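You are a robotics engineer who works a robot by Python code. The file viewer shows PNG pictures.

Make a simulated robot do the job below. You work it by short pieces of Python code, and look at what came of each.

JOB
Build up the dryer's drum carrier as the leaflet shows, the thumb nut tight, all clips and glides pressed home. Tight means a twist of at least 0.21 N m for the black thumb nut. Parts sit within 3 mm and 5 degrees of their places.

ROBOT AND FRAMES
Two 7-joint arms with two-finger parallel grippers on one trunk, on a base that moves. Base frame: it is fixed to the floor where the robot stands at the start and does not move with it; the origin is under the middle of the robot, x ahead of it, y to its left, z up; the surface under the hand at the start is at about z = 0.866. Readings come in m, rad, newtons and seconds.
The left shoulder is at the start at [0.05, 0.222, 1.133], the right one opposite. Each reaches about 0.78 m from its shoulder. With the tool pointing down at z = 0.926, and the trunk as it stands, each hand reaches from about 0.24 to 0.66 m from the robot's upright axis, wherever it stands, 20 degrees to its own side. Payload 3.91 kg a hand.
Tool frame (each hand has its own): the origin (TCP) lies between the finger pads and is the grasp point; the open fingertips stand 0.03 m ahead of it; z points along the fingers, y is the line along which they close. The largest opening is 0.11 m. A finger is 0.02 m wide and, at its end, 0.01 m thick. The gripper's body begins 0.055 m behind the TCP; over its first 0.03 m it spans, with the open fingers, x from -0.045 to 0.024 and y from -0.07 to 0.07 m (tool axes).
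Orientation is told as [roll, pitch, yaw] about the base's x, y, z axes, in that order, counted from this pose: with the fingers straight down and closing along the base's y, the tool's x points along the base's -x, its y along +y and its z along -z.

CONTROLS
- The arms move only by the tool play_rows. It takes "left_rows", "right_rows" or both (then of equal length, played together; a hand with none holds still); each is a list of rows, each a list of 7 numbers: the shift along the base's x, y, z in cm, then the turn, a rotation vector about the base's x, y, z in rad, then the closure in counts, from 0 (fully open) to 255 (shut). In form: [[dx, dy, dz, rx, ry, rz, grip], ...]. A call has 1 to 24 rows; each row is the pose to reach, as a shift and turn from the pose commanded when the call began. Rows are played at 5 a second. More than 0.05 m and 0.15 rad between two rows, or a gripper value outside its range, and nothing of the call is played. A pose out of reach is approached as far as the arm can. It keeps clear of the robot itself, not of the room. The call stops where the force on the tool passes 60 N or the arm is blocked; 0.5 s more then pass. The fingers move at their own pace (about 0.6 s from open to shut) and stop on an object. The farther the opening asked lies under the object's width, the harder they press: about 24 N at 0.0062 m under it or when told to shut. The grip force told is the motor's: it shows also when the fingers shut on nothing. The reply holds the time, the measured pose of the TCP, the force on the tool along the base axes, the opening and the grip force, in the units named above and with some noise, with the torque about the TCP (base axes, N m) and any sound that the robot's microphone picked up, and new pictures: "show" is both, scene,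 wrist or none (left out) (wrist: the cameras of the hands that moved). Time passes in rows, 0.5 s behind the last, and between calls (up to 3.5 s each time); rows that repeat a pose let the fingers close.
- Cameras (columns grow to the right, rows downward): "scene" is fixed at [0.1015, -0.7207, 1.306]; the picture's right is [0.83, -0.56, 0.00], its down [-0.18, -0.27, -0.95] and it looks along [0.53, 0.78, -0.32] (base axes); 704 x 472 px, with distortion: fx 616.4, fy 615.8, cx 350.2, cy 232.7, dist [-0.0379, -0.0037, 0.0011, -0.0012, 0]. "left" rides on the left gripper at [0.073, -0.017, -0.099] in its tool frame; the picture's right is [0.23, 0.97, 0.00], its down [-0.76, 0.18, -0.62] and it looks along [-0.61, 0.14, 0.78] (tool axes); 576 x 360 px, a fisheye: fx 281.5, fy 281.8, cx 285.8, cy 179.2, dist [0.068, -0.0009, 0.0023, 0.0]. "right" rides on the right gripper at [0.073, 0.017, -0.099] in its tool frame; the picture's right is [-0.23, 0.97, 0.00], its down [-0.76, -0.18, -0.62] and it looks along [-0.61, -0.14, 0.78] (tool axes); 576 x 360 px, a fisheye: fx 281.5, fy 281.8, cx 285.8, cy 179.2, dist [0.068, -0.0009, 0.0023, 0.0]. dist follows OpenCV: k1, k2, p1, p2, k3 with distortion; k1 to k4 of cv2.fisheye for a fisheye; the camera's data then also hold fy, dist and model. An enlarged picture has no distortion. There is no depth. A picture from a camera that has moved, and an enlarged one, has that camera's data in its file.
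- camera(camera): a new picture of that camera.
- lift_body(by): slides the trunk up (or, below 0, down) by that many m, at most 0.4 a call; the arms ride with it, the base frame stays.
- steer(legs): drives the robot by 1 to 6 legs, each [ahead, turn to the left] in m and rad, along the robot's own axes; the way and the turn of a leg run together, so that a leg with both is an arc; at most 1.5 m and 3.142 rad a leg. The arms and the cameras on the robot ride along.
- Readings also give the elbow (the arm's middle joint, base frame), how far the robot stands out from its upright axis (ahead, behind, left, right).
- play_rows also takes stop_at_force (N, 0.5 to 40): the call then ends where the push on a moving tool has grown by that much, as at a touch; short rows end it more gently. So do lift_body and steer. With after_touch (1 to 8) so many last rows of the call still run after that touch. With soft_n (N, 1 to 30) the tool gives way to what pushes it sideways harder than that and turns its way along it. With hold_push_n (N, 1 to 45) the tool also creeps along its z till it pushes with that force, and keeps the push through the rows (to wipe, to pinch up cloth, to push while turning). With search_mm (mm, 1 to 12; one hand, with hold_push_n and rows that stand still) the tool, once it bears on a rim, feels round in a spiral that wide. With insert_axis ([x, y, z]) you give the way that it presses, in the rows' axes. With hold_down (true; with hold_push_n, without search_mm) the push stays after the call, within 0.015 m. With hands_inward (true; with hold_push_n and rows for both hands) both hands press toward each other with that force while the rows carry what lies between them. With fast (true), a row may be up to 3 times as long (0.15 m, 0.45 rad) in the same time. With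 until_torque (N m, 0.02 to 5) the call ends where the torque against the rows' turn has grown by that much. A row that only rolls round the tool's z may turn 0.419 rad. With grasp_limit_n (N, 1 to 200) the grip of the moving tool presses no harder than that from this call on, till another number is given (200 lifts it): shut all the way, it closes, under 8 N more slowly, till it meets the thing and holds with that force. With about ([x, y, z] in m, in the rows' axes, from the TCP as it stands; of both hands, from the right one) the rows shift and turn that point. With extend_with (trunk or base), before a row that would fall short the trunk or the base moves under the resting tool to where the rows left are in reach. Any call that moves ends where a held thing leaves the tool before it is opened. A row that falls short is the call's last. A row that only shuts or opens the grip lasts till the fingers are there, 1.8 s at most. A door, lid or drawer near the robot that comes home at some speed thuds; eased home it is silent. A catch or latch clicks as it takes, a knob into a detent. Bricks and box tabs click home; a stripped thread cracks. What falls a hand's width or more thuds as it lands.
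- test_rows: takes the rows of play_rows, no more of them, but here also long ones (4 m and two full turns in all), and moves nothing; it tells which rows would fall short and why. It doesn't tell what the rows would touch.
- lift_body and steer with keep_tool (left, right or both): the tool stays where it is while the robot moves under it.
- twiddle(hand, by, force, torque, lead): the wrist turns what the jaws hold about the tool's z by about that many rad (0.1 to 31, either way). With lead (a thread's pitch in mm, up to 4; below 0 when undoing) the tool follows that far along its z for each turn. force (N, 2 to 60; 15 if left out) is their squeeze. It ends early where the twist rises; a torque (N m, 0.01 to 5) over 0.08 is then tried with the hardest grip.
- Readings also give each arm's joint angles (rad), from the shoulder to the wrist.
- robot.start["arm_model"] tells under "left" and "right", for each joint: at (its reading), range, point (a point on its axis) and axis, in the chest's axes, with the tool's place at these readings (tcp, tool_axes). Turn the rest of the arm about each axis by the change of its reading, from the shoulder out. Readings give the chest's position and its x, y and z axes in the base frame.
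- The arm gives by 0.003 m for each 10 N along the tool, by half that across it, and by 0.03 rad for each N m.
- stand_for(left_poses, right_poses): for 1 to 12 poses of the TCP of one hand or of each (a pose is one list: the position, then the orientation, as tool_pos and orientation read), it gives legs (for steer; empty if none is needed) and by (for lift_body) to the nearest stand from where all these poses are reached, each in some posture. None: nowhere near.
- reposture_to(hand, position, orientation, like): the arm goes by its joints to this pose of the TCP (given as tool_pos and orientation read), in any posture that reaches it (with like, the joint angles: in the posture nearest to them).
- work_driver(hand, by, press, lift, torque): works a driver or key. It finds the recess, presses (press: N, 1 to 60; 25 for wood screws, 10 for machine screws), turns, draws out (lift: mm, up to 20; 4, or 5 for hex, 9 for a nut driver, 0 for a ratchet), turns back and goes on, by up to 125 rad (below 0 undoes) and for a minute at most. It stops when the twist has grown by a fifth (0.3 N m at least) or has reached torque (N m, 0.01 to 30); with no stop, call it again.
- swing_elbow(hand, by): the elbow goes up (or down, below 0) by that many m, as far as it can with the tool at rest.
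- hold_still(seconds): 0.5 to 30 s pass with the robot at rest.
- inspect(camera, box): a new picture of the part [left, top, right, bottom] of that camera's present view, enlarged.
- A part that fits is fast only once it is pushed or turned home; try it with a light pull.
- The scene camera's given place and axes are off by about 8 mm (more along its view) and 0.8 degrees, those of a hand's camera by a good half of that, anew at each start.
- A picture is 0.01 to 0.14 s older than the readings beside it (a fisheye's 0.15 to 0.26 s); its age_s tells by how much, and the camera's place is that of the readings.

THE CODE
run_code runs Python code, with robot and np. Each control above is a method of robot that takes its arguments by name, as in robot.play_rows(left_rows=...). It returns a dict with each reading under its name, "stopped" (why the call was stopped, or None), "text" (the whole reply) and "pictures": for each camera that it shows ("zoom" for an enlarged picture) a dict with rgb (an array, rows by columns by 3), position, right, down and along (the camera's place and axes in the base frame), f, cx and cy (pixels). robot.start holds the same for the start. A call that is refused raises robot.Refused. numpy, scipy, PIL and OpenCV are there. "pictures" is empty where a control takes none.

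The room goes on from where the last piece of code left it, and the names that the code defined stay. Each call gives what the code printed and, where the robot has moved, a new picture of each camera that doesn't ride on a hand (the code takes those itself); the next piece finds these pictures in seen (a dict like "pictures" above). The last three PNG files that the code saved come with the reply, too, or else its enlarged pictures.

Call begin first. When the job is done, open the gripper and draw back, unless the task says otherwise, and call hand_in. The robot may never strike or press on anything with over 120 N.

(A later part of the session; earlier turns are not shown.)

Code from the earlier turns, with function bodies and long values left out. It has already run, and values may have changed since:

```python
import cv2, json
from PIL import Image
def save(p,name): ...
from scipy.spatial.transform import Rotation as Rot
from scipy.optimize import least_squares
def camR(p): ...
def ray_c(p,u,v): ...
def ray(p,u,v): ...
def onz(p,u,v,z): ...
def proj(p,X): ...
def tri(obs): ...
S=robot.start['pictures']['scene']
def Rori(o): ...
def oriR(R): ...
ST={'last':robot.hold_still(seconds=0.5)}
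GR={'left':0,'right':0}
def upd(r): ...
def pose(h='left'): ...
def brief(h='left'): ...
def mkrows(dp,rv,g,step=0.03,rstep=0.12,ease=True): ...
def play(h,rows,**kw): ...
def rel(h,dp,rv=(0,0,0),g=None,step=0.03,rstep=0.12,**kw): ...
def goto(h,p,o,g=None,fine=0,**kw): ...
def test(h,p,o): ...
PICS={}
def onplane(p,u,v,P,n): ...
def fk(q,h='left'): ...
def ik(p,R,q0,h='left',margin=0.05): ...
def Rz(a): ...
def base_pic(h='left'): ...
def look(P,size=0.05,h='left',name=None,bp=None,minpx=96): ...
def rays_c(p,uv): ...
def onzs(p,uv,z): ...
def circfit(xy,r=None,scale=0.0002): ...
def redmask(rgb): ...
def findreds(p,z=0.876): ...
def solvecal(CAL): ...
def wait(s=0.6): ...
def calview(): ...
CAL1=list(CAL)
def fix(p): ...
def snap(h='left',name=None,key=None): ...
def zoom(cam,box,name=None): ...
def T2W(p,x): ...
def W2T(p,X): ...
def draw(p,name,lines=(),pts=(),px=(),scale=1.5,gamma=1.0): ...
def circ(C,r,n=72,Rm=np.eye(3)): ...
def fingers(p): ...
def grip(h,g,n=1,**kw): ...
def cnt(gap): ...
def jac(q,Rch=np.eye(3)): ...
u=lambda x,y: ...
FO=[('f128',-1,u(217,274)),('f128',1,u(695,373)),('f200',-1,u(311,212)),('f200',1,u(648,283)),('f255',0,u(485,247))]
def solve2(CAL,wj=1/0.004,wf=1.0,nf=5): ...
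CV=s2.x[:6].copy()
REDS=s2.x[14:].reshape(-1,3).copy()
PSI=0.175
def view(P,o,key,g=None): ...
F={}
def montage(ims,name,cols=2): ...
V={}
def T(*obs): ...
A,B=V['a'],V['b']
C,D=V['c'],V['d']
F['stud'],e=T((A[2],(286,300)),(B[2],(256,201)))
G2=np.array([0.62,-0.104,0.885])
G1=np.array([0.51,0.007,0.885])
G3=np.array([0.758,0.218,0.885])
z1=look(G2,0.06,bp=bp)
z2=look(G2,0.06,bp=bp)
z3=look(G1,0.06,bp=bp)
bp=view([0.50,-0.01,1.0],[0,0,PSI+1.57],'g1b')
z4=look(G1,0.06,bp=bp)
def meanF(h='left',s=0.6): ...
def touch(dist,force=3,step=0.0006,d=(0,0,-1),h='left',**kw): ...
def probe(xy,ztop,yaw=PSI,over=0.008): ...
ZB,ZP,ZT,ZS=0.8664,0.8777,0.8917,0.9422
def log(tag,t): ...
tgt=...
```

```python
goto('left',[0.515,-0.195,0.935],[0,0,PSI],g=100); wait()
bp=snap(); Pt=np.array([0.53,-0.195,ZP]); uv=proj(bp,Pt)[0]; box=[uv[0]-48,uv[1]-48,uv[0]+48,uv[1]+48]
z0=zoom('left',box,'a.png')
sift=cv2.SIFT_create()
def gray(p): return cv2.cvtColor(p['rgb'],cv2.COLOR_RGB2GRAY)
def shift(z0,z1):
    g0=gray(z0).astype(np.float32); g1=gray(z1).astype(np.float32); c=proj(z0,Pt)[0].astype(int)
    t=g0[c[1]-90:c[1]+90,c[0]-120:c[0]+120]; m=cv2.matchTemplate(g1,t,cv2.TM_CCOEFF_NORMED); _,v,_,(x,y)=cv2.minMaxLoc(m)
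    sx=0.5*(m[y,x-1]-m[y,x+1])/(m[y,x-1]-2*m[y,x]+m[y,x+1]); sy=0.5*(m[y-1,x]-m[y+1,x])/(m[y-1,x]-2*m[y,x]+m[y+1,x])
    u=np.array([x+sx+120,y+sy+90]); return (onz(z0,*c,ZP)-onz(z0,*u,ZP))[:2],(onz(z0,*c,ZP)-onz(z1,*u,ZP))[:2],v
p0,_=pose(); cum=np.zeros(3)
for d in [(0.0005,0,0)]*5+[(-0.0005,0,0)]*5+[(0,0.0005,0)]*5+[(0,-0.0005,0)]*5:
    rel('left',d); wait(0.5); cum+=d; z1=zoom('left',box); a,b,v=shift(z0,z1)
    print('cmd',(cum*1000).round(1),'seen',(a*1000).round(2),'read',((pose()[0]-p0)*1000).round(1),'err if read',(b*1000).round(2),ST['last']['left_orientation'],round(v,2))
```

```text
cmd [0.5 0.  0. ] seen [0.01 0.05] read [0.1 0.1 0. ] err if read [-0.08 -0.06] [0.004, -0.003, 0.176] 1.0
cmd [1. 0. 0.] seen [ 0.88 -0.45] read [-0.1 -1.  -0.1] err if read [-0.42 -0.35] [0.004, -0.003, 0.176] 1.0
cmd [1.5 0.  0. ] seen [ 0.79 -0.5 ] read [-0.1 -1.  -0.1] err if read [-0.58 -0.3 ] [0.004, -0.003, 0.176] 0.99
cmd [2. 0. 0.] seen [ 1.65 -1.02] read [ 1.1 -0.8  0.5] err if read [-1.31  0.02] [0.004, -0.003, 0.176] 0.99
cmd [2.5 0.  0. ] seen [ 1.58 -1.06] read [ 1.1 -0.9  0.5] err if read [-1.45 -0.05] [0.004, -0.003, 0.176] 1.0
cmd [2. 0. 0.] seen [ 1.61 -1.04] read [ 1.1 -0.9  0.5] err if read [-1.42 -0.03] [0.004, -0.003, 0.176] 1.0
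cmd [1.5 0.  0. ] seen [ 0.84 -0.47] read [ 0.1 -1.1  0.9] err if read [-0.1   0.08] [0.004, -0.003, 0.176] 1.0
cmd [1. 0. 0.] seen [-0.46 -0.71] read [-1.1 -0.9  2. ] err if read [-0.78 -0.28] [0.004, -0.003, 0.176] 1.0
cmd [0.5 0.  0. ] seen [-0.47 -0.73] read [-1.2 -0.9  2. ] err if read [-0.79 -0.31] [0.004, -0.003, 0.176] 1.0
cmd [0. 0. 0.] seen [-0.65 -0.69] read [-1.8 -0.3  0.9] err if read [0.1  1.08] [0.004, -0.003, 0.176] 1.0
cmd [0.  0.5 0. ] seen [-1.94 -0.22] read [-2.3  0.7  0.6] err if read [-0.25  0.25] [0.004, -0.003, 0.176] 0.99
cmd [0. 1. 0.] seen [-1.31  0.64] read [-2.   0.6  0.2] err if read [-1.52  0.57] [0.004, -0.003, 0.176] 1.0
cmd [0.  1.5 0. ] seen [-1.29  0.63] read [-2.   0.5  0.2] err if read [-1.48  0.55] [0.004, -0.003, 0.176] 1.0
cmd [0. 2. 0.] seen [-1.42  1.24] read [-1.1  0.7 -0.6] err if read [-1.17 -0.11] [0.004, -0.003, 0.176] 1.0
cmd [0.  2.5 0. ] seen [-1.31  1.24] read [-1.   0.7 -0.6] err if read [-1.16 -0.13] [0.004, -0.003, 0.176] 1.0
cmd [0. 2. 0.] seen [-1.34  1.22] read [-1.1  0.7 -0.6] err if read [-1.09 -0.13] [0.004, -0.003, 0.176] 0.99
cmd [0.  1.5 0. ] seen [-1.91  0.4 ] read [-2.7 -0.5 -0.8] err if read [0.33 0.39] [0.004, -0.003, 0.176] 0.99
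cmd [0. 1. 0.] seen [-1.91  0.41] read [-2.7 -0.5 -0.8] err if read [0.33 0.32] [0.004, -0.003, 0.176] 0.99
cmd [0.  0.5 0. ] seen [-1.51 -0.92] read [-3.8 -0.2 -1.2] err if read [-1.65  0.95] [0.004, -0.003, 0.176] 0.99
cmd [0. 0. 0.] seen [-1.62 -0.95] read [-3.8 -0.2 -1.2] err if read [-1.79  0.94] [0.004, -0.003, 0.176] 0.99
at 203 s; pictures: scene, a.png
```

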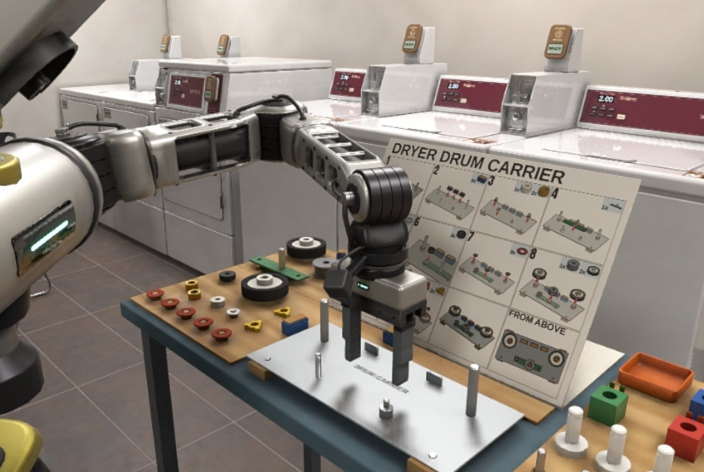

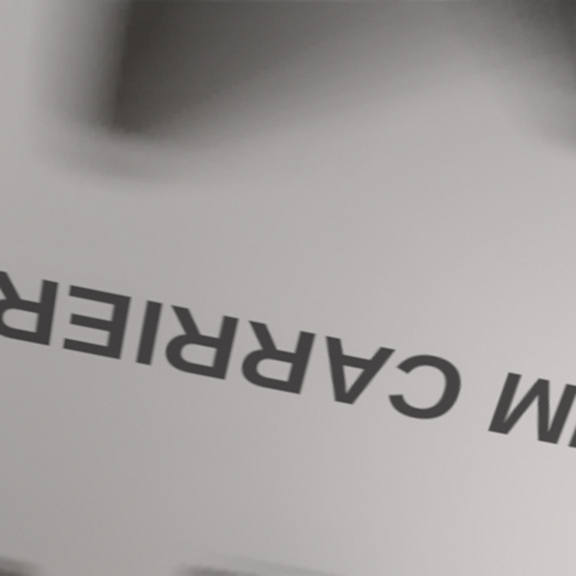

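```python
goto('left',[0.515,-0.195,1.0],[0,0,PSI])
def height_over(p,uv,xy):
    o,d=ray(p,*uv); t=((np.array(xy)-o[:2])@d[:2])/(d[:2]@d[:2]); return o[2]+t*d[2]
z=V['g'][0]; b1=onz(z,183,184,ZB); b2=onz(z,426,237,ZB); print(b1,b2,np.linalg.norm(b1-b2), height_over(z,(167,238),b1[:2])-ZB,height_over(z,(425,292),b2[:2])-ZB)
z=V['g'][3]; b1=onz(z,655-576,768-576,ZB); b2=onz(z,907-576,827-576,ZB); print(b1,b2,np.linalg.norm(b1-b2), height_over(z,(633-576,812-576),b1[:2])-ZB,height_over(z,(903-576,874-576),b2[:2])-ZB)
z=V['g'][2]; b1=onz(z,275,796-576,ZB); b2=onz(z,392,820-576,ZB); print(b1,b2,np.linalg.norm(b1-b2), height_over(z,(269,843-576),b1[:2])-ZB,height_over(z,(397,870-576),b2[:2])-ZB)
def rectfit(X):
    X=np.array(X); c=X.mean(0); e1=(X[1]-X[0]+X[2]-X[3])/2; e2=(X[3]-X[0]+X[2]-X[1])/2
    if np.linalg.norm(e1)<np.linalg.norm(e2): e1,e2=e2,e1
    return c,np.arctan2(e1[1],e1[0])%np.pi,np.linalg.norm(e1),np.linalg.norm(e2)
HG=0.019
print(rectfit(onzs(V['g'][0],[(167,238),(425,292),(399,395),(149,344)],ZB+HG)))
print(rectfit(onzs(V['g'][2],np.array([(269,843),(397,870),(334,1104),(220,1080)])-[0,576],ZB+HG)))
print(rectfit(onzs(V['g'][3],np.array([(633,812),(903,874),(878,989),(619,930)])-[576,576],ZB+HG)))
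# leaflet plane
z=V['g'][0]; print('leaf bottom edge',onz(z,0,338,ZB+0.002),onz(z,575,452,ZB+0.002),'board edge',onz(z,0,308,ZB),onz(z,575,425,ZB))
bp=view([0.70,0.215,1.0],[0,0,PSI+0.3],'g3a',g=0); brief(); z1=look(G3,0.06,bp=bp)
print(test('left',[0.745,0.20,1.0],[0,0,2.3]))
bp=view([0.745,0.20,1.0],[0,0,2.3],'g3b'); brief(); z2=look(G3,0.06,bp=bp)
V['g3']=[z1,z2]; montage([z1['rgb'],z2['rgb']],'a.png'); save(PICS['g3a'],'b.png')
```

```text
[ 0.6182 -0.1234  0.8664] [ 0.6117 -0.0864  0.8664] 0.037646747138115916 0.01860224359144269 0.01815978521021322
[0.5432 0.0105 0.8664] [0.5063 0.0042 0.8664] 0.0374486770728811 0.018613632998266127 0.018591522997100207
[0.5063 0.0028 0.8664] [0.5029 0.02   0.8664] 0.017526390928401563 0.01907351808485136 0.019593361467392545
(array([ 0.6234, -0.1037,  0.8854]), np.float64(1.747394669913589), np.float64(0.0376529184610868), np.float64(0.017555627446539452))
(array([0.5231, 0.0143, 0.8854]), np.float64(0.17124463651564908), np.float64(0.03718298895891671), np.float64(0.017817803966234474))
(array([0.5234, 0.0158, 0.8854]), np.float64(0.16546719120247166), np.float64(0.0375219382073557), np.float64(0.01752139875077329))
leaf bottom edge [ 0.6536 -0.1421  0.8684] [ 0.6367 -0.0483  0.8684] board edge [ 0.6496 -0.1435  0.8664] [ 0.633  -0.05    0.8664]
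left pos [0.7017, 0.2149, 0.9983] ori [-0.001, -0.001, 0.478] F [-0.3, 0.0, 0.4] gap 0.1099 gf 0.0 stop None
every row is in reach
left pos [0.7427, 0.2008, 1.0006] ori [-0.002, 0.0, 2.301] F [0.3, -0.3, 0.2] gap 0.1099 gf 0.2 stop None
at 212 s; pictures: scene, a.png, b.png
```

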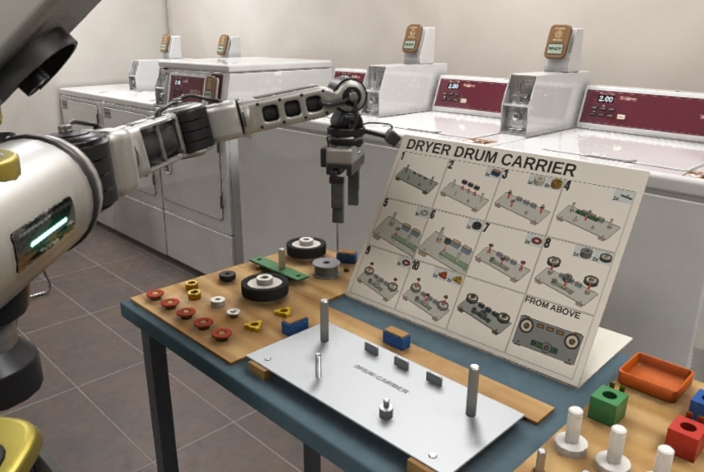

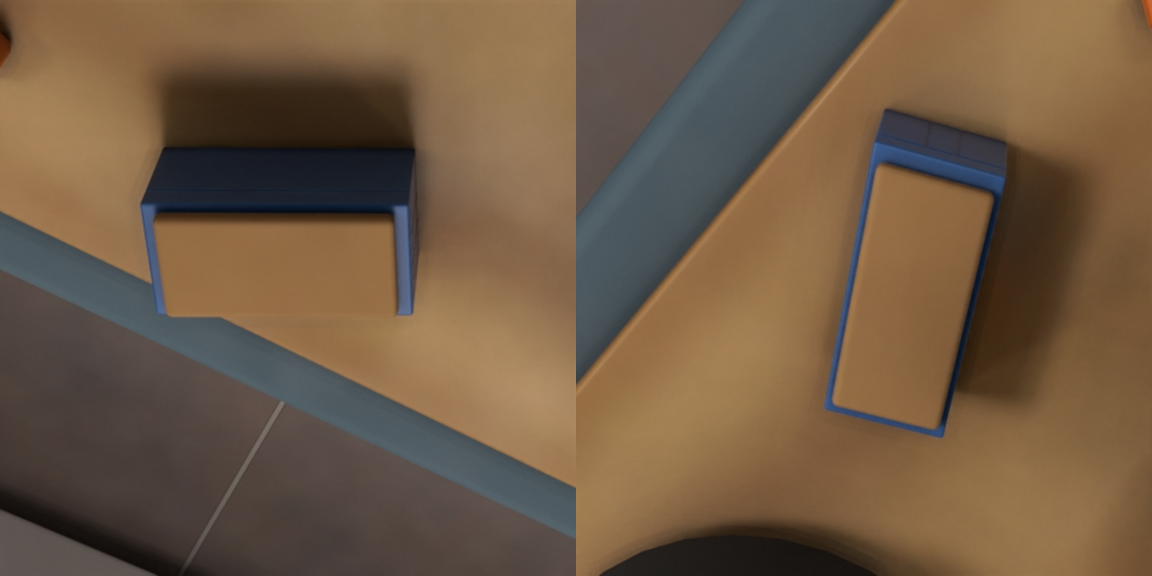

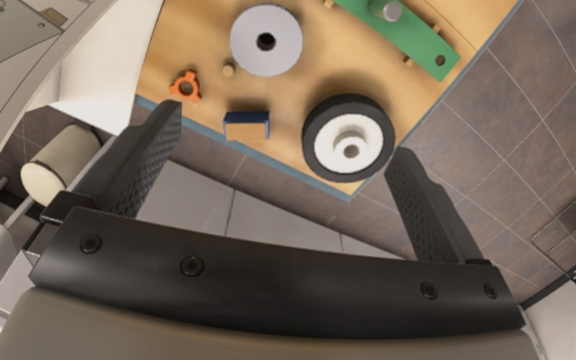

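```python
Sn=snap('scene'); 
for n,a,b in [('BL',(330,304),(346,294)),('BR',(562,407),(580,387))]:
    A_=onz(S,*a,0.866); B_=onz(S,*b,0.866); print(n,A_,B_,B_-A_,np.linalg.norm(B_-A_))
zoom('scene',[320,120,680,420],'a.png')
zoom('scene',[520,310,680,420],'b.png')
im=cv2.addWeighted(S['rgb'],0.5,Sn['rgb'],0.5,0); Image.fromarray(cv2.resize(im[110:430,300:690],None,fx=2.5,fy=2.5,interpolation=cv2.INTER_CUBIC)).save('c.png')
```

```text
BL [0.5943 0.0635 0.866 ] [0.6383 0.0816 0.866 ] [0.044  0.0181 0.    ] 0.047532151191939556
BR [ 0.6712 -0.3405  0.866 ] [ 0.7264 -0.3258  0.866 ] [0.0552 0.0147 0.    ] 0.0571042759829603
at 212 s; pictures: a.png, b.png, c.png
```

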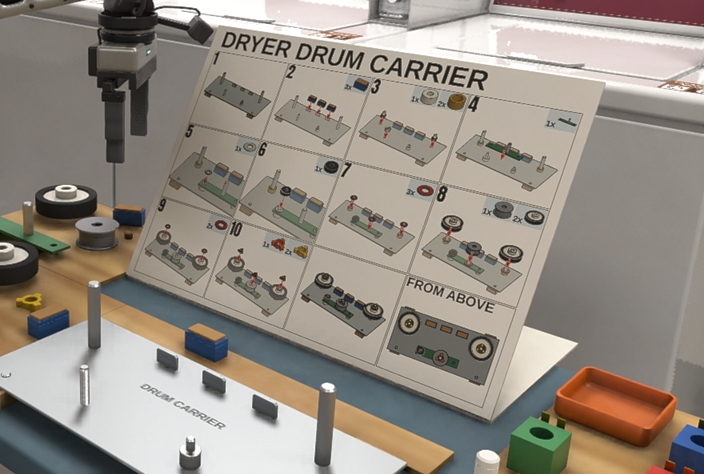

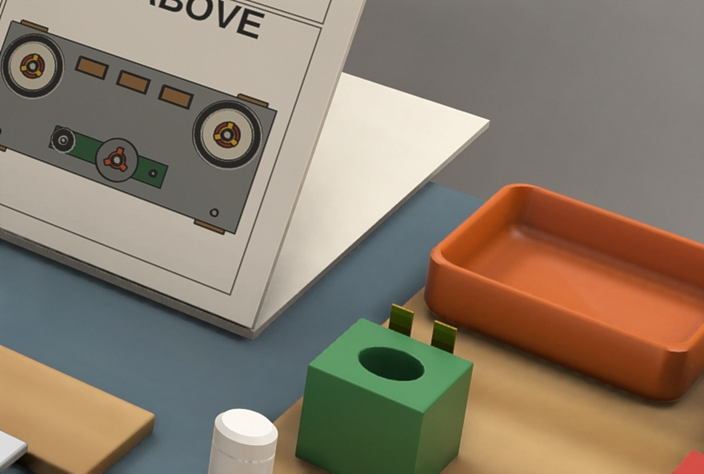

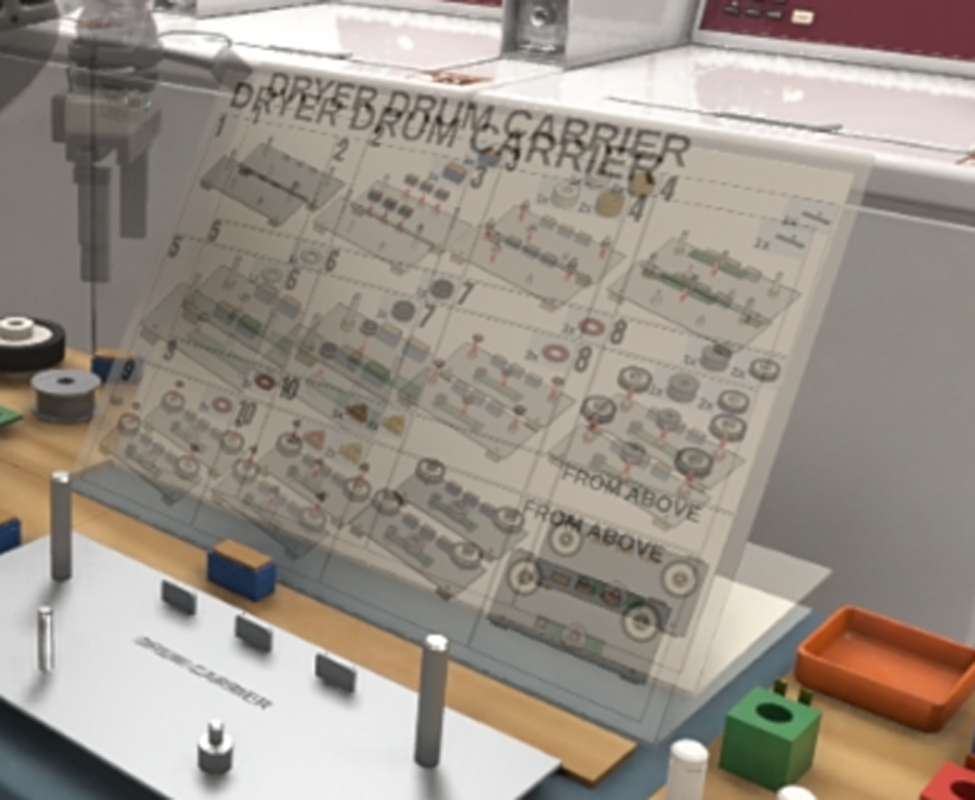

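```python
zoom('scene',[350,100,450,167],'a.png')
rel('left',[-0.005,0.04,0],step=0.01); wait(); brief()
p=PICS['g3a']; print('g3a base rear-left',onz(p,126,138,0.863),'front',onz(p,168,0,0.863))
p=PICS['s1']; print('s1 base rear-left',onz(p,187,167,0.863),onz(p,163,43,0.863))
save(PICS['g3b'],'b.png')
goto('left',[0.66,0.25,1.02],[0,0,2.3]); goto('left',[0.60,0.22,1.04],[0,0,0.3]); 
bp=view([0.56,0.17,1.06],[0,-0.25,-0.3],'lf'); save(bp,'c.png'); brief()
```

```text
left pos [0.738, 0.2397, 1.0006] ori [-0.002, 0.0, 2.301] F [0.4, -0.3, -1.0] gap 0.1099 gf 0.1 stop None
g3a base rear-left [0.8496 0.1251 0.863 ] front [0.7104 0.0998 0.863 ]
s1 base rear-left [0.8137 0.1062 0.863 ] [0.6159 0.0782 0.863 ]
left pos [0.5596, 0.1696, 1.0603] ori [0.002, -0.246, -0.305] F [0.4, 0.4, 0.9] gap 0.1099 gf 0.0 stop None
at 221 s; pictures: scene, a.png, b.png, c.png
```

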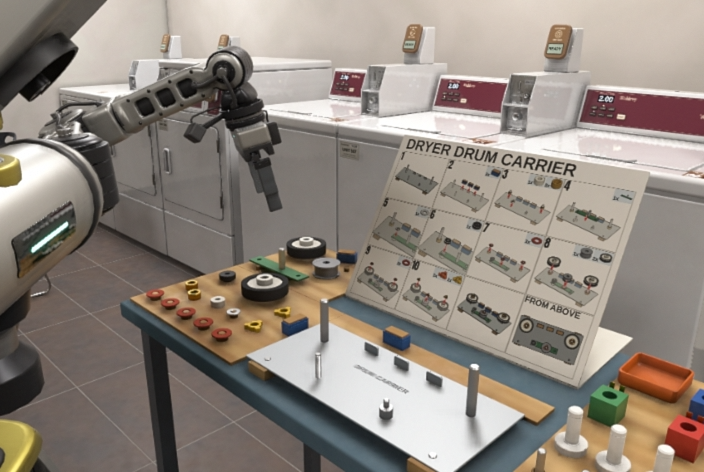

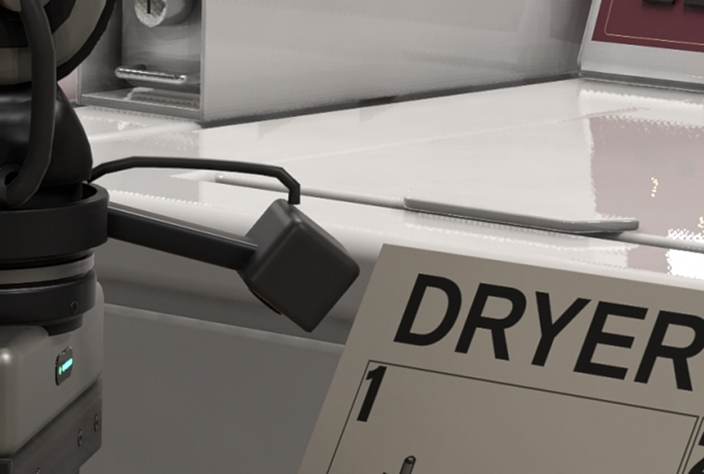

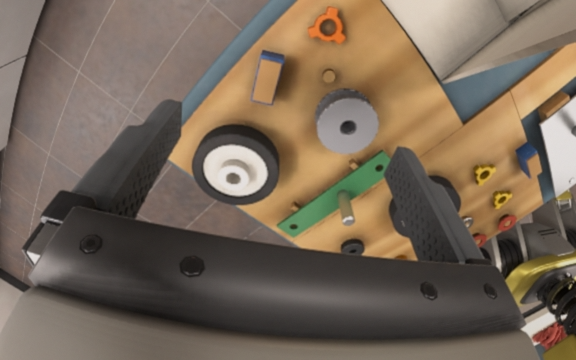

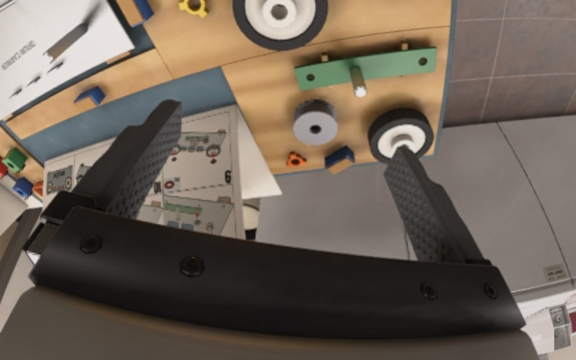

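```python
V['s']=[zoom('scene',b) for b in ([280,285,398,364],[365,335,483,414+5],[140,270,258,349])]
for z,n in zip(V['s'],'abc'): save(z,n+'.png')
```

```text
at 221 s; pictures: a.png, b.png, c.png
```

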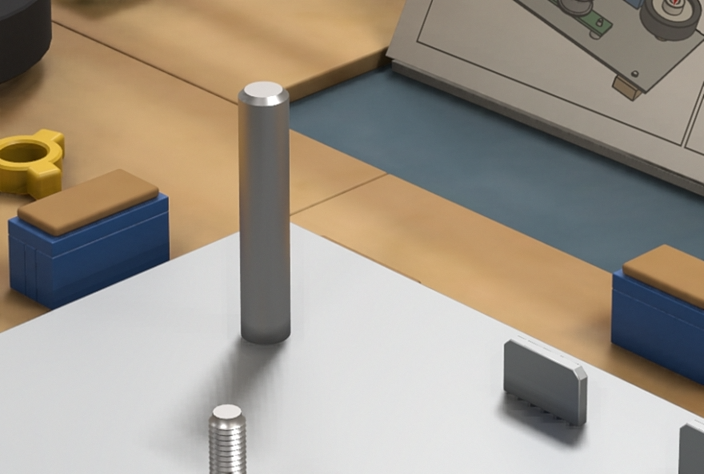

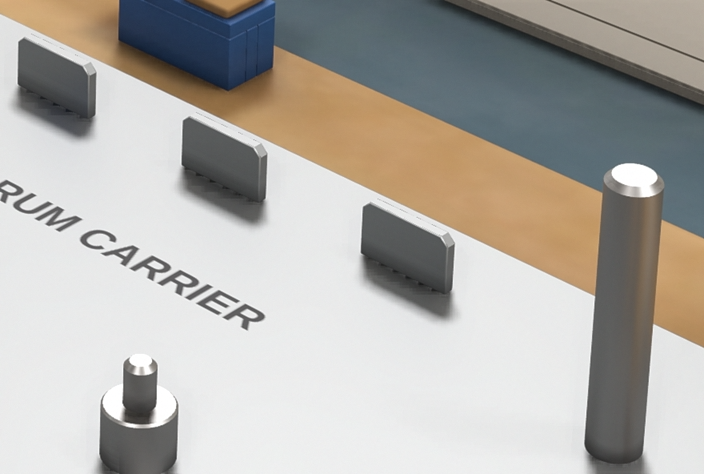

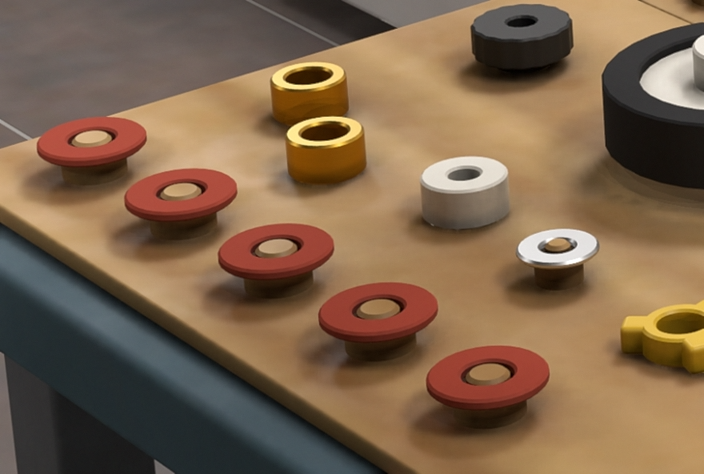

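```python
A,B,C,D,Sz=V['a'],V['b'],V['c'],V['d'],V['s']
OBS=[('A',A[0],'tab1',(308,328)),('A',A[1],'tab2',(305,339)),('A',A[2],'stud',(286,300)),
('B',B[0],'tab1',(275.5,323.5)),('B',B[2],'stud',(256,201)),('B',B[3],'shL',(138,351)),
('C',C[0],'tab3',(291,318)),('C',C[1],'tab2',(296,311)),('C',C[2],'pin',(305,332)),('C',C[2],'pinsh',(292,312)),('C',C[3],'shR',(325,358)),
('D',D[0],'tab3',(302,323)),('D',D[1],'tab2',(309,305)),('D',D[2],'pin',(301,354)),('D',D[2],'pinsh',(291,315)),('D',D[3],'shR',(294,385)),
('S',Sz[0],'shL',(263.5,89.5)),('S',Sz[0],'stud',(227,411.5)),('S',Sz[0],'tab1',(546,351)),('S',Sz[1],'tab2',(225,128)),('S',Sz[1],'tab3',(409,216)),('S',Sz[1],'shR',(634.5,174)),('S',Sz[1],'pin',(140,359.5)),('S',Sz[1],'pinsh',(139,403)),
('S',Sz[2],'r0',(488,374)),('S',Sz[2],'r2',(276,247)),('S',Sz[2],'r4',(91,138))]
names=['tab1','tab2','tab3','stud','pin','pinsh','shL','shR','r0','r2','r4']
X0={**{k:F[k] for k in ['tab1','tab2','tab3','stud','pin','shL','shR']},'pinsh':np.array([0.4911,-0.2471,0.89]),'r0':REDS[0]+[0,0,.0012],'r2':REDS[2]+[0,0,.0012],'r4':REDS[4]+[0,0,.0012]}
vs='ABCDS'
def fb(v):
    X=dict(zip(names,v[:33].reshape(-1,3))); Dv=dict(zip(vs,v[33:].reshape(-1,6))); out=[]
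    for k,p,n,uv in OBS:
        d=Dv[k]; Rc=camR(p)@Rot.from_rotvec(d[3:]).as_matrix(); o=p['position']+camR(p)@d[:3]
        x=Rc.T@(X[n]-o); r=ray_c(p,*uv); out+=list((x[:2]/x[2]-r[:2]/r[2])*x[2]/0.0002)
    for k in 'ABCD': out+=list(Dv[k][:3]/0.001)+list(Dv[k][3:]/0.003)
    out+=list(Dv['S'][:3]/0.01)+list(Dv['S'][3:]/0.014)
    out+=[(X[k][2]-ZT)/0.0007 for k in ['tab1','tab2','tab3']]+[(X[k][2]-ZS)/0.0007 for k in ['shL','shR']]
    out+=[(X['tab1'][2]-X['tab2'][2])/1e-4,(X['tab3'][2]-X['tab2'][2])/1e-4,(X['shL'][2]-X['shR'][2])/1e-4]
    out+=list((X['tab1']+X['tab3']-2*X['tab2'])[:2]/1e-4)+list((X['pin']-X['pinsh'])[:2]/1e-4)
    for k in ['r0','r2','r4']: out+=list((X[k]-X0[k])/0.001)
    return np.array(out)
sb=least_squares(fb,np.r_[np.concatenate([X0[n] for n in names]),np.zeros(30)],x_scale=0.001)
F=dict(zip(names,sb.x[:33].reshape(-1,3).copy())); print(sb.x[33:].reshape(-1,6)); print(sb.fun[:2*len(OBS)].round(1))
for k in names: print(k,F[k])
SV=sb.x[-6:].copy()
for a,b in [('shL','shR'),('tab1','tab3'),('stud','pin')]: d=F[b]-F[a]; print(a,b,np.linalg.norm(d[:2]),np.arctan2(d[0],-d[1]))
```

```text
[[-0.0001 -0.0006  0.0004  0.0015 -0.0006  0.0022]
 [ 0.0004 -0.0009  0.      0.0015  0.0009  0.0005]
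 [-0.0005  0.0009  0.0006 -0.0001 -0.0033  0.0004]
 [-0.0003 -0.     -0.0004 -0.0017 -0.0036 -0.0005]
 [ 0.015   0.0001  0.0136  0.004   0.0044  0.0072]]
[-0.2 -0.7  0.3  0.4 -0.1  0.2  0.3  0.   0.1 -0.2 -0.3 -0.1  0.6 -0.7 -1.1  0.3  0.3 -0.8  0.2  0.6 -0.   0.8 -0.1  0.1 -0.4  0.5 -0.1  0.4 -0.
 -0.8  0.6 -0.2 -0.2 -0.4  0.3  0.1 -0.8  0.1 -0.1  0.5  0.4 -0.2 -0.   0.1  0.   0.1  0.2 -0.4  0.1 -0.1  0.1  0.   0.1 -0. ]
tab1 [ 0.5651 -0.1214  0.8922]
tab2 [ 0.5746 -0.1743  0.8922]
tab3 [ 0.5841 -0.2273  0.8922]
stud [ 0.4728 -0.134   0.9129]
pin [ 0.4927 -0.2477  0.9014]
pinsh [ 0.4926 -0.2477  0.8913]
shL [ 0.5316 -0.0561  0.9418]
shR [ 0.575  -0.3009  0.9418]
r0 [0.4225 0.054  0.8764]
r2 [0.405  0.1527 0.8767]
r4 [0.3873 0.2513 0.8766]
shL shR 0.2486331682689232 0.17560259585608592
tab1 tab3 0.10757160577689828 0.17731701422325002
stud pin 0.11541691491473058 0.17287984573214013
at 221 s; pictures: none, as the robot has not moved
```

```python
def fixs(p):
    if 'raw' not in p: p['raw']=(np.array(p['position']),camR(p))
    o,Rc=p['raw']; p['position']=o+Rc@SV[:3]; Rn=Rc@Rot.from_rotvec(SV[3:]).as_matrix()
    p['right'],p['down'],p['along']=Rn.T; return p
def snap(h='left',name=None,key=None):
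    p=robot.camera(camera=h)['pictures'][h]
    if h!='scene': p['tp'],p['tR']=pose(h); p['gap']=ST['last'][h+'_finger_gap']
    if h=='left': fix(p)
    if h=='scene': fixs(p)
    if name: save(p,name)
    if key: PICS[key]=p
    return p
def zoom(cam,box,name=None):
    r=robot.inspect(camera=cam,box=[int(b) for b in box]); p=r['pictures']['zoom']
    if cam!='scene': p['tp'],p['tR']=pose(cam); p['gap']=ST['last'][cam+'_finger_gap']
    if cam=='left': fix(p)
    if cam=='scene': fixs(p)
    if name: save(p,name)
    return p
S=fixs(dict(S)); Sn=snap('scene')
def slook(P,name=None,w=118):
    uv=proj(S,P)[0]; x0=np.clip(uv[0]-w/2,0,704-w); h=w*472/704; y0=np.clip(uv[1]-h/2,0,472-h)
    return zoom('scene',[round(x0),round(y0),round(x0+w),round(y0+h)],name)
def leaf(p,bl,br,tl,tr):
    BL=onz(p,*bl,0.864); BR=onz(p,*br,0.864); e=(BL-BR)/np.linalg.norm(BL-BR)
    return np.array([BL,BR,onplane(p,*tr,BR,e),onplane(p,*tl,BL,e)])
LF0=leaf(S,(329.5,304.5),(561,407),(390,139),(641,180)); LF=leaf(Sn,(346,295),(577,386),(403,135),(649,171))
print(LF0); print(LF); print(LF-LF0)
p=PICS['lf']; print(onz(p,237,104,0.864),onz(p,283,195,0.864))
# hand model in tool frame
def boxpts(lo,hi,n=5):
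    g=np.meshgrid(*[np.linspace(a,b,n) for a,b in zip(lo,hi)]); return np.stack([x.ravel() for x in g],1)
_a=np.linspace(0,2*np.pi,16,endpoint=False)
HAND=np.vstack([boxpts([-0.045,-0.072,-0.125],[0.028,0.072,-0.055],7),boxpts([0.06,-0.04,-0.135],[0.11,0.01,-0.085],4)]+[np.c_[0.05*np.cos(_a),0.05*np.sin(_a),np.full(16,z_)] for z_ in np.linspace(-0.125,-0.24,7)])
def handpts(p,R,gap=0.11):
    fg=np.vstack([boxpts([-0.01,s_*gap/2,-0.055],[0.01,s_*(gap/2+0.016),0.03],4) for s_ in (1,-1)])
    return p+np.vstack([HAND,fg])@R.T
def leafdist(X):
    o=LF[0]; a=LF[1]-o; b=LF[3]-o; la,lb=np.linalg.norm(a),np.linalg.norm(b); a=a/la; b=b/lb; d=X-o
    u=np.clip(d@a,0,la); v=np.clip(d@b,0,lb); return np.linalg.norm(d-u[:,None]*a-v[:,None]*b,axis=1).min()
def clearance(p,R,dp,rv,gap):
    n=int(max(2,np.linalg.norm(dp)/0.008,np.linalg.norm(rv)/0.06))
    return min(leafdist(handpts(p+dp*t,Rot.from_rotvec(rv*t).as_matrix()@R,gap)) for t in np.linspace(0,1,n+1)[1:])
LF1=LF.copy(); LF=LF0
print('first move',clearance(np.array([0.515,-0.195,1.0]),Rori([0,0,PSI]),np.array([0.185,0.41,0]),np.array([0,0,0.3]),0.11))
LF=LF1
draw(Sn,'a.png',[np.vstack([LF,LF[:1]]),np.vstack([LF0,LF0[:1]])],pts=handpts(*pose())[::3])
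```

```text
[[ 0.6179  0.0666  0.864 ]
 [ 0.6896 -0.3397  0.864 ]
 [ 0.8398 -0.3133  1.1197]
 [ 0.7596  0.0916  1.121 ]]
[[ 0.6616  0.0822  0.864 ]
 [ 0.7445 -0.3224  0.864 ]
 [ 0.8946 -0.2917  1.1199]
 [ 0.8039  0.1114  1.1207]]
[[ 0.0436  0.0156 -0.    ]
 [ 0.0549  0.0173  0.    ]
 [ 0.0549  0.0216  0.0002]
 [ 0.0443  0.0198 -0.0003]]
[0.6631 0.0886 0.864 ] [0.8511 0.1268 0.864 ]
first move 0.000138089765621248
at 221 s; pictures: a.png
```

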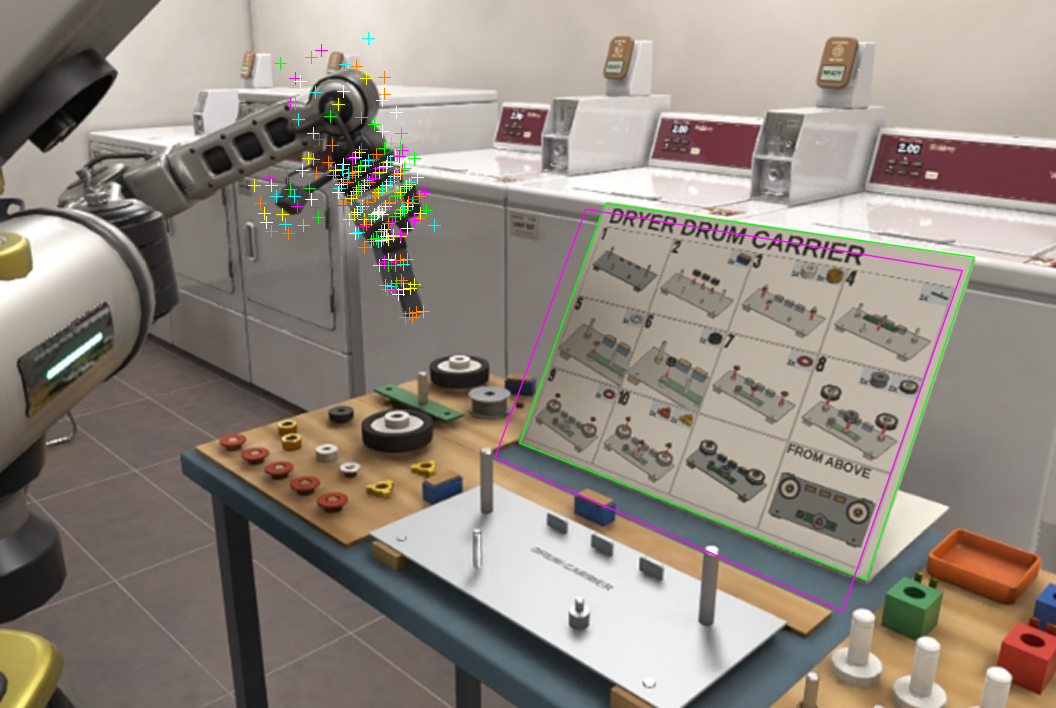

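```python
CMD={'p':pose()[0],'R':pose()[1]}
def rel(h,dp,rv=(0,0,0),g=None,step=0.03,rstep=0.12,minclear=0.012,**kw):
    dp=np.array(dp,float); rv=np.array(rv,float)
    if h=='left' and minclear is not None and (np.linalg.norm(dp)>0.002 or np.linalg.norm(rv)>0.02):
        c=clearance(*pose(),dp,rv,max(ST['last']['left_finger_gap'],0.11*(1-(GR[h] if g is None else g)/255)))
        if c<minclear: raise RuntimeError('too near the leaflet: %.4f'%c)
    if g is not None: GR[h]=g
    n=int(max(1,np.ceil(np.linalg.norm(dp)/step-1e-9),np.ceil(np.linalg.norm(rv)/rstep-1e-9)))
    k=int(np.ceil(n/24))
    for i in range(k):
        r=play(h,mkrows(dp/k,rv/k,GR[h],step*1.0001,rstep*1.0001),**kw)
        if r['stopped']: print('STOP',r['stopped']); break
    return r
def play(h,rows,**kw):
    rows=[[float(x) for x in r] for r in rows]
    r=robot.play_rows(**{h+'_rows':rows},**kw); upd(r)
    if h=='left':
        p,R=pose(); CMD['R']=Rot.from_rotvec(rows[-1][3:6]).as_matrix()@CMD['R']; CMD['p']=CMD['p']+np.array(rows[-1][:3])/100
        big=np.linalg.norm(rows[-1][:3])>1.0
        er=Rot.from_matrix(R@CMD['R'].T).as_rotvec()
        if r['stopped'] or any(k in kw for k in ('soft_n','hold_push_n')) or np.linalg.norm(p-CMD['p'])>0.02: CMD['p']=p
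        elif big: CMD['p']=CMD['p']+0.2*(p-CMD['p'])
        if np.linalg.norm(er)>0.03 or 'soft_n' in kw: CMD['R']=R
        elif big: CMD['R']=Rot.from_rotvec(0.2*er).as_matrix()@CMD['R']
    for l in r['text'].split('\n'):
        if any(w in l.lower() for w in ('sound','click','thud','crack','heard','short','slid')): print('>>',l)
    return r
def sync(): CMD['p'],CMD['R']=pose()
def goto(h,p,o,g=None,**kw):
    Rt=Rori(o) if np.ndim(o)==1 else o
    p0,R=(CMD['p'],CMD['R']) if h=='left' else pose(h)
    return rel(h,np.array(p)-p0,Rot.from_matrix(Rt@R.T).as_rotvec(),g,**kw)
def yawnow(): return oriR(CMD['R'])[2]
def go(p,yaw,g=None,**kw): return goto('left',p,[0,0,yaw],g,**kw)
def j7(): return ST['last']['left_joint angles'][6]
def cnt(gap): return float(np.clip(255*(1-gap/0.11),0,255))
def rect(c,ang,L,W,z=None):
    e=np.array([np.cos(ang),np.sin(ang),0]); f=np.array([-e[1],e[0],0]); c=np.array(c,float).copy()
    if z is not None: c[2]=z
    return np.array([c+a*e*L/2+b*f*W/2 for a,b in [(-1,-1),(1,-1),(1,1),(-1,1),(-1,-1)]])
GL,GW,HG=0.0376,0.0176,0.019
G1=np.array([0.5232,0.015,ZB+HG]); a1=0.169
go([0.53,0.10,1.03],PSI,g=cnt(0.026)); go([G1[0],G1[1],1.0],a1); go([G1[0],G1[1],0.925],a1); wait(); brief()
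bp=snap(); z=look(G1,0.06,bp=bp); draw(z,'a.png',[rect(G1,a1,GL,GW),rect(G1,a1,GL,GW,ZB)]+fingers(z))
```

```text
left pos [0.5237, 0.0153, 0.9257] ori [0.0, 0.0, 0.175] F [-0.5, -0.1, 0.1] gap 0.0264 gf 0.1 stop None
at 226 s; pictures: scene, a.png
```

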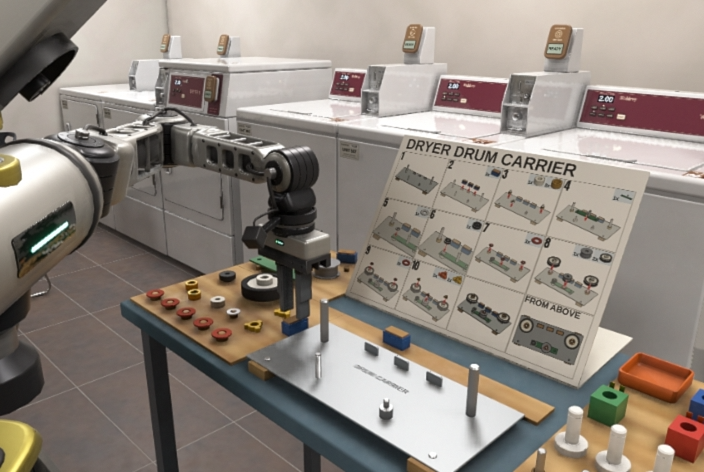

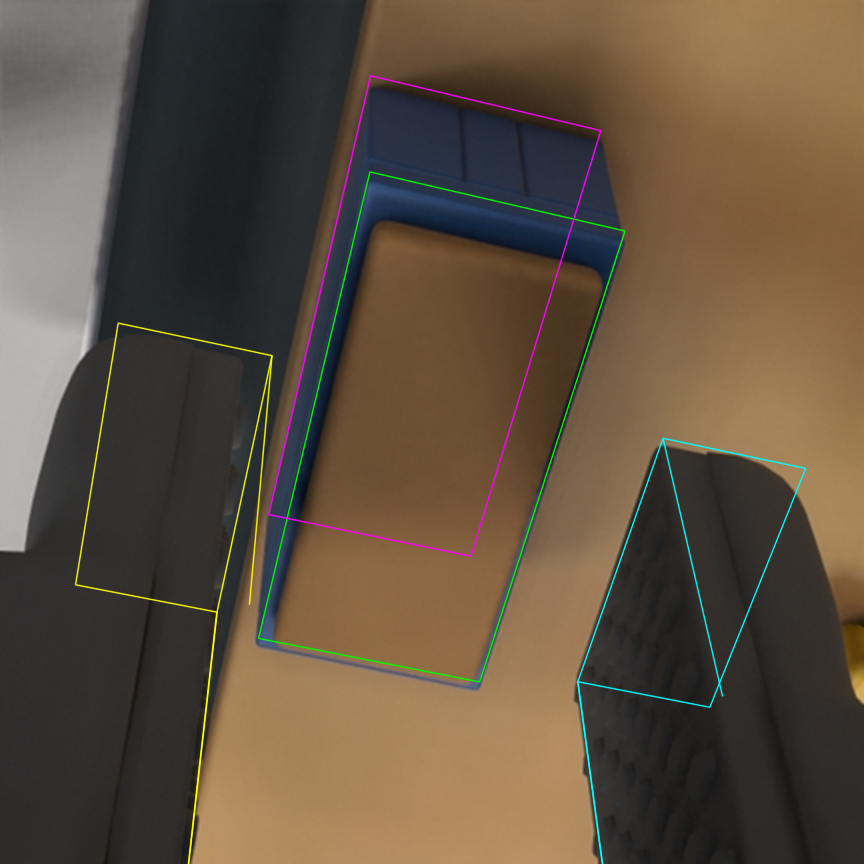

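```python
for k,p in [('now',z),('bp',bp),('f200',PICS['f200']),('f128',PICS['f128']),('lf',PICS['lf']),('g3a',PICS['g3a']),('p3',PICS['p3'])]:
    o,Rc=p['raw']; print(k,W2T(p,o),(p['tR'].T@Rc)[:,2],p['gap'])
for c in CAL1[::6]:
    p=c['p']; print(W2T(p,p['position']))
```

```text
now [ 0.0737 -0.0169 -0.0982] [-0.6077  0.1398  0.7817] 0.0264
bp [ 0.0737 -0.0169 -0.0982] [-0.6077  0.1398  0.7817] 0.0264
f200 [ 0.0742 -0.0158 -0.0981] [-0.6066  0.1394  0.7827] 0.0235
f128 [ 0.0742 -0.0158 -0.0981] [-0.6066  0.1394  0.7827] 0.0544
lf [ 0.0741 -0.0174 -0.0968] [-0.6069  0.1413  0.7821] 0.1099
g3a [ 0.075  -0.017  -0.0991] [-0.6075  0.1432  0.7813] 0.1099
p3 [ 0.0721 -0.0183 -0.0975] [-0.6069  0.1396  0.7825] 0.1096
[ 0.0729 -0.0176 -0.0971]
[ 0.074  -0.0185 -0.0981]
[ 0.0748 -0.0184 -0.0983]
[ 0.0746 -0.0161 -0.0986]
[ 0.0733 -0.0168 -0.0994]
[ 0.0744 -0.0171 -0.0971]
[ 0.0726 -0.0188 -0.098 ]
[ 0.0731 -0.0174 -0.0987]
at 226 s; pictures: none, as the robot has not moved
```

```python
allp=[c['p'] for c in CAL1[::3]]+[p for p in PICS.values() if 'tp' in p]
def rawpose(p): return p.get('raw',(np.array(p['position']),camR(p)))
CT=np.mean([W2T(p,rawpose(p)[0]) for p in allp],0); CR=Rot.from_matrix([p['tR'].T@rawpose(p)[1] for p in allp]).mean().as_matrix()
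print(CT,np.std([W2T(p,rawpose(p)[0]) for p in allp],0),np.std([Rot.from_matrix(CR.T@p['tR'].T@rawpose(p)[1]).as_rotvec() for p in allp],0))
def solve3(w,wf=2.0):
    def f(v):
        dR=Rot.from_rotvec(v[3:6]).as_matrix(); ex=v[6]; X=v[7:].reshape(-1,3); out=[]
        for c in CAL1:
            p=c['p']; o0,R0_=rawpose(p); o0=(1-w)*o0+w*T2W(p,CT); Rc=R0_@dR; o=o0+R0_@v[:3]
            d=ray_c(p,*c['uv']); x=Rc.T@(X[c['i']]-o); out+=list((x[:2]/x[2]-d[:2]/d[2])*x[2]*1000)
        for k,s_,uv in FO:
            p=PICS[k]; Rc=CR@dR; o=CT+CR@v[:3]
            x=Rc.T@(np.array([0.01,s_*(p['gap']/2+ex),0.03])-o); d=ray_c(p,*uv); out+=list((x[:2]/x[2]-d[:2]/d[2])*x[2]*1000*wf)
        return np.array(out)
    return least_squares(f,np.r_[CV,0.0008,REDS.ravel()],x_scale=0.001)
n=2*len(CAL1)
for w in (0,0.3,0.5,1):
    for wf in (0.01,2):
        s3=solve3(w,wf); print(w,wf,s3.x[:7],s3.fun[:n].std().round(3),(s3.fun[n:]/wf).round(2))
```

```text
[ 0.0737 -0.0175 -0.098 ] [0.001  0.0009 0.0009] [0.0014 0.0014 0.0012]
0 0.01 [-0.0007 -0.0004  0.0058  0.0048 -0.0101 -0.0005  0.001 ] 0.471 [ 0.03  0.14 -0.2   0.32 -0.22  0.25 -0.05  0.3  -0.39  0.35]
0 2 [-0.001  -0.      0.006   0.0063 -0.0092  0.0003  0.001 ] 0.474 [ 0.16 -0.09 -0.04  0.07 -0.07  0.02  0.09  0.06 -0.24  0.11]
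0.3 0.01 [-0.0011 -0.0002  0.0058  0.004  -0.0081 -0.0012  0.001 ] 0.319 [ 0.15 -0.22 -0.08  0.02 -0.09 -0.09  0.08 -0.01 -0.25  0.02]
0.3 2 [-0.0012 -0.0003  0.0059  0.0037 -0.0081 -0.0007  0.001 ] 0.32 [ 0.18 -0.16 -0.04  0.05 -0.05 -0.03  0.11  0.03 -0.22  0.07]
0.5 0.01 [-0.0013 -0.0001  0.0058  0.0034 -0.0069 -0.0018  0.001 ] 0.276 [ 0.23 -0.46 -0.01 -0.18 -0.01 -0.32  0.16 -0.22 -0.17 -0.2 ]
0.5 2 [-0.0012 -0.0005  0.0058  0.002  -0.0074 -0.0013  0.001 ] 0.28 [ 0.19 -0.2  -0.04  0.04 -0.04 -0.07  0.12  0.01 -0.21  0.04]
1 0.01 [-0.0019  0.0003  0.0058  0.0022 -0.0038 -0.003   0.001 ] 0.452 [ 0.43 -1.07  0.16 -0.69  0.19 -0.9   0.35 -0.75  0.03 -0.75]
1 2 [-0.0015 -0.001   0.0056 -0.0022 -0.0057 -0.0029  0.0011] 0.472 [ 0.22 -0.32 -0.04  0.01 -0.02 -0.16  0.15 -0.04 -0.18 -0.03]
at 226 s; pictures: none, as the robot has not moved
```

```python
s3=solve3(0.5,2); CV=s3.x[:6].copy(); REDS=s3.x[7:].reshape(-1,3).copy(); print(REDS)
def fix(p):
    if 'raw' not in p: p['raw']=(np.array(p['position']),camR(p))
    if 'rawt' not in p: p['rawt']=(p['tp'],p['tR'])
    o,Rc=p['raw']; tp,tR=p['rawt']
    Rc=Rot.from_matrix([Rc,tR@CR]).mean().as_matrix(); o=0.5*(o+tp+tR@CT)
    p['tR']=Rc@CR.T; p['tp']=o-p['tR']@CT
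    p['position']=o+Rc@CV[:3]; p['right'],p['down'],p['along']=(Rc@Rot.from_rotvec(CV[3:]).as_matrix()).T; return p
for k in ['a','b','c','d','g','g3']:
    for p in V[k]: fix(p)
for p in PICS.values():
    if 'tp' in p: fix(p)
for k,i in [('r0',0),('r2',2),('r4',4)]: X0[k]=REDS[i]+[0,0,.0012]
sb=least_squares(fb,sb.x,x_scale=0.001)
F=dict(zip(names,sb.x[:33].reshape(-1,3).copy())); print(sb.x[33:].reshape(-1,6)); SV=sb.x[-6:].copy(); fixs(S)
for k in names: print(k,F[k])
for a,b in [('shL','shR'),('tab1','tab3'),('stud','pin')]: d=F[b]-F[a]; print(a,b,np.linalg.norm(d[:2]),np.arctan2(d[0],-d[1]))
print(rectfit(onzs(V['g'][0],[(167,238),(425,292),(399,395),(149,344)],ZB+HG)))
print(rectfit(onzs(V['g'][2],np.array([(269,843),(397,870),(334,1104),(220,1080)])-[0,576],ZB+HG)))
print(rectfit(onzs(V['g'][3],np.array([(633,812),(903,874),(878,989),(619,930)])-[576,576],ZB+HG)))
print(rectfit(onzs(V['g3'][0],[(142,205),(413,206),(413,314),(157,313)],ZB+HG)))
print(rectfit(onzs(V['g3'][1],np.array([(875,143),(1006,177),(943,437),(826,408)])-[576,0],ZB+HG)))
fix(z); U=lambda pts:(np.array(pts,float)+0.5)/1.5-0.5
rf=rectfit(onzs(z,U([(368,182),(623,240),(478,689),(256,645)]),ZB+HG)); print(rf, z['tp'],W2T(z,rf[0]))
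draw(z,'a.png',[rect(G1,a1,GL,GW),rect(G1,a1,GL,GW,ZB)]+fingers(z))
```

```text
[[0.4225 0.0546 0.8762]
 [0.4139 0.1038 0.8755]
 [0.4051 0.153  0.8758]
 [0.3964 0.2024 0.876 ]
 [0.3876 0.2517 0.876 ]]
[[-0.0006  0.      0.0003  0.0005 -0.0012  0.0018]
 [-0.     -0.0003  0.0003  0.0011  0.0003  0.0017]
 [-0.0008  0.0004  0.0003 -0.001  -0.0021  0.0028]
 [-0.0005  0.0003 -0.0002  0.0011 -0.0019 -0.    ]
 [ 0.0099  0.0047  0.0091  0.0108  0.009   0.0018]]
tab1 [ 0.5655 -0.1204  0.8923]
tab2 [ 0.5748 -0.1737  0.8923]
tab3 [ 0.5842 -0.2269  0.8923]
stud [ 0.4725 -0.1327  0.9121]
pin [ 0.4924 -0.247   0.9004]
pinsh [ 0.4924 -0.247   0.8903]
shL [ 0.5316 -0.0545  0.9417]
shR [ 0.5748 -0.3008  0.9417]
r0 [0.4219 0.0544 0.8765]
r2 [0.4046 0.1532 0.8769]
r4 [0.387  0.2518 0.877 ]
shL shR 0.2500719571874006 0.1735959814564669
tab1 tab3 0.10813634144572536 0.17439839307573407
stud pin 0.11594047393545094 0.1723728776570443
(array([ 0.623 , -0.1031,  0.8854]), np.float64(1.7494008151014042), np.float64(0.03767157570192728), np.float64(0.017637240501585365))
(array([0.5233, 0.0154, 0.8854]), np.float64(0.17013738151160496), np.float64(0.037436629081480245), np.float64(0.017870148581085932))
(array([0.5234, 0.0163, 0.8854]), np.float64(0.1656354735042771), np.float64(0.03763045299151801), np.float64(0.017637478198592765))
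(array([0.7549, 0.2132, 0.8854]), np.float64(2.273324750306343), np.float64(0.038066113855766213), np.float64(0.01750049943107312))
(array([0.7551, 0.2134, 0.8854]), np.float64(2.273528689681303), np.float64(0.037644335139047226), np.float64(0.01768581343514959))
(array([0.5233, 0.0161, 0.8854]), np.float64(0.1669549160924941), np.float64(0.03781625981046792), np.float64(0.017693183681485425)) [0.5238 0.0155 0.9258] [0.0004 0.0007 0.0404]
at 226 s; pictures: a.png
```

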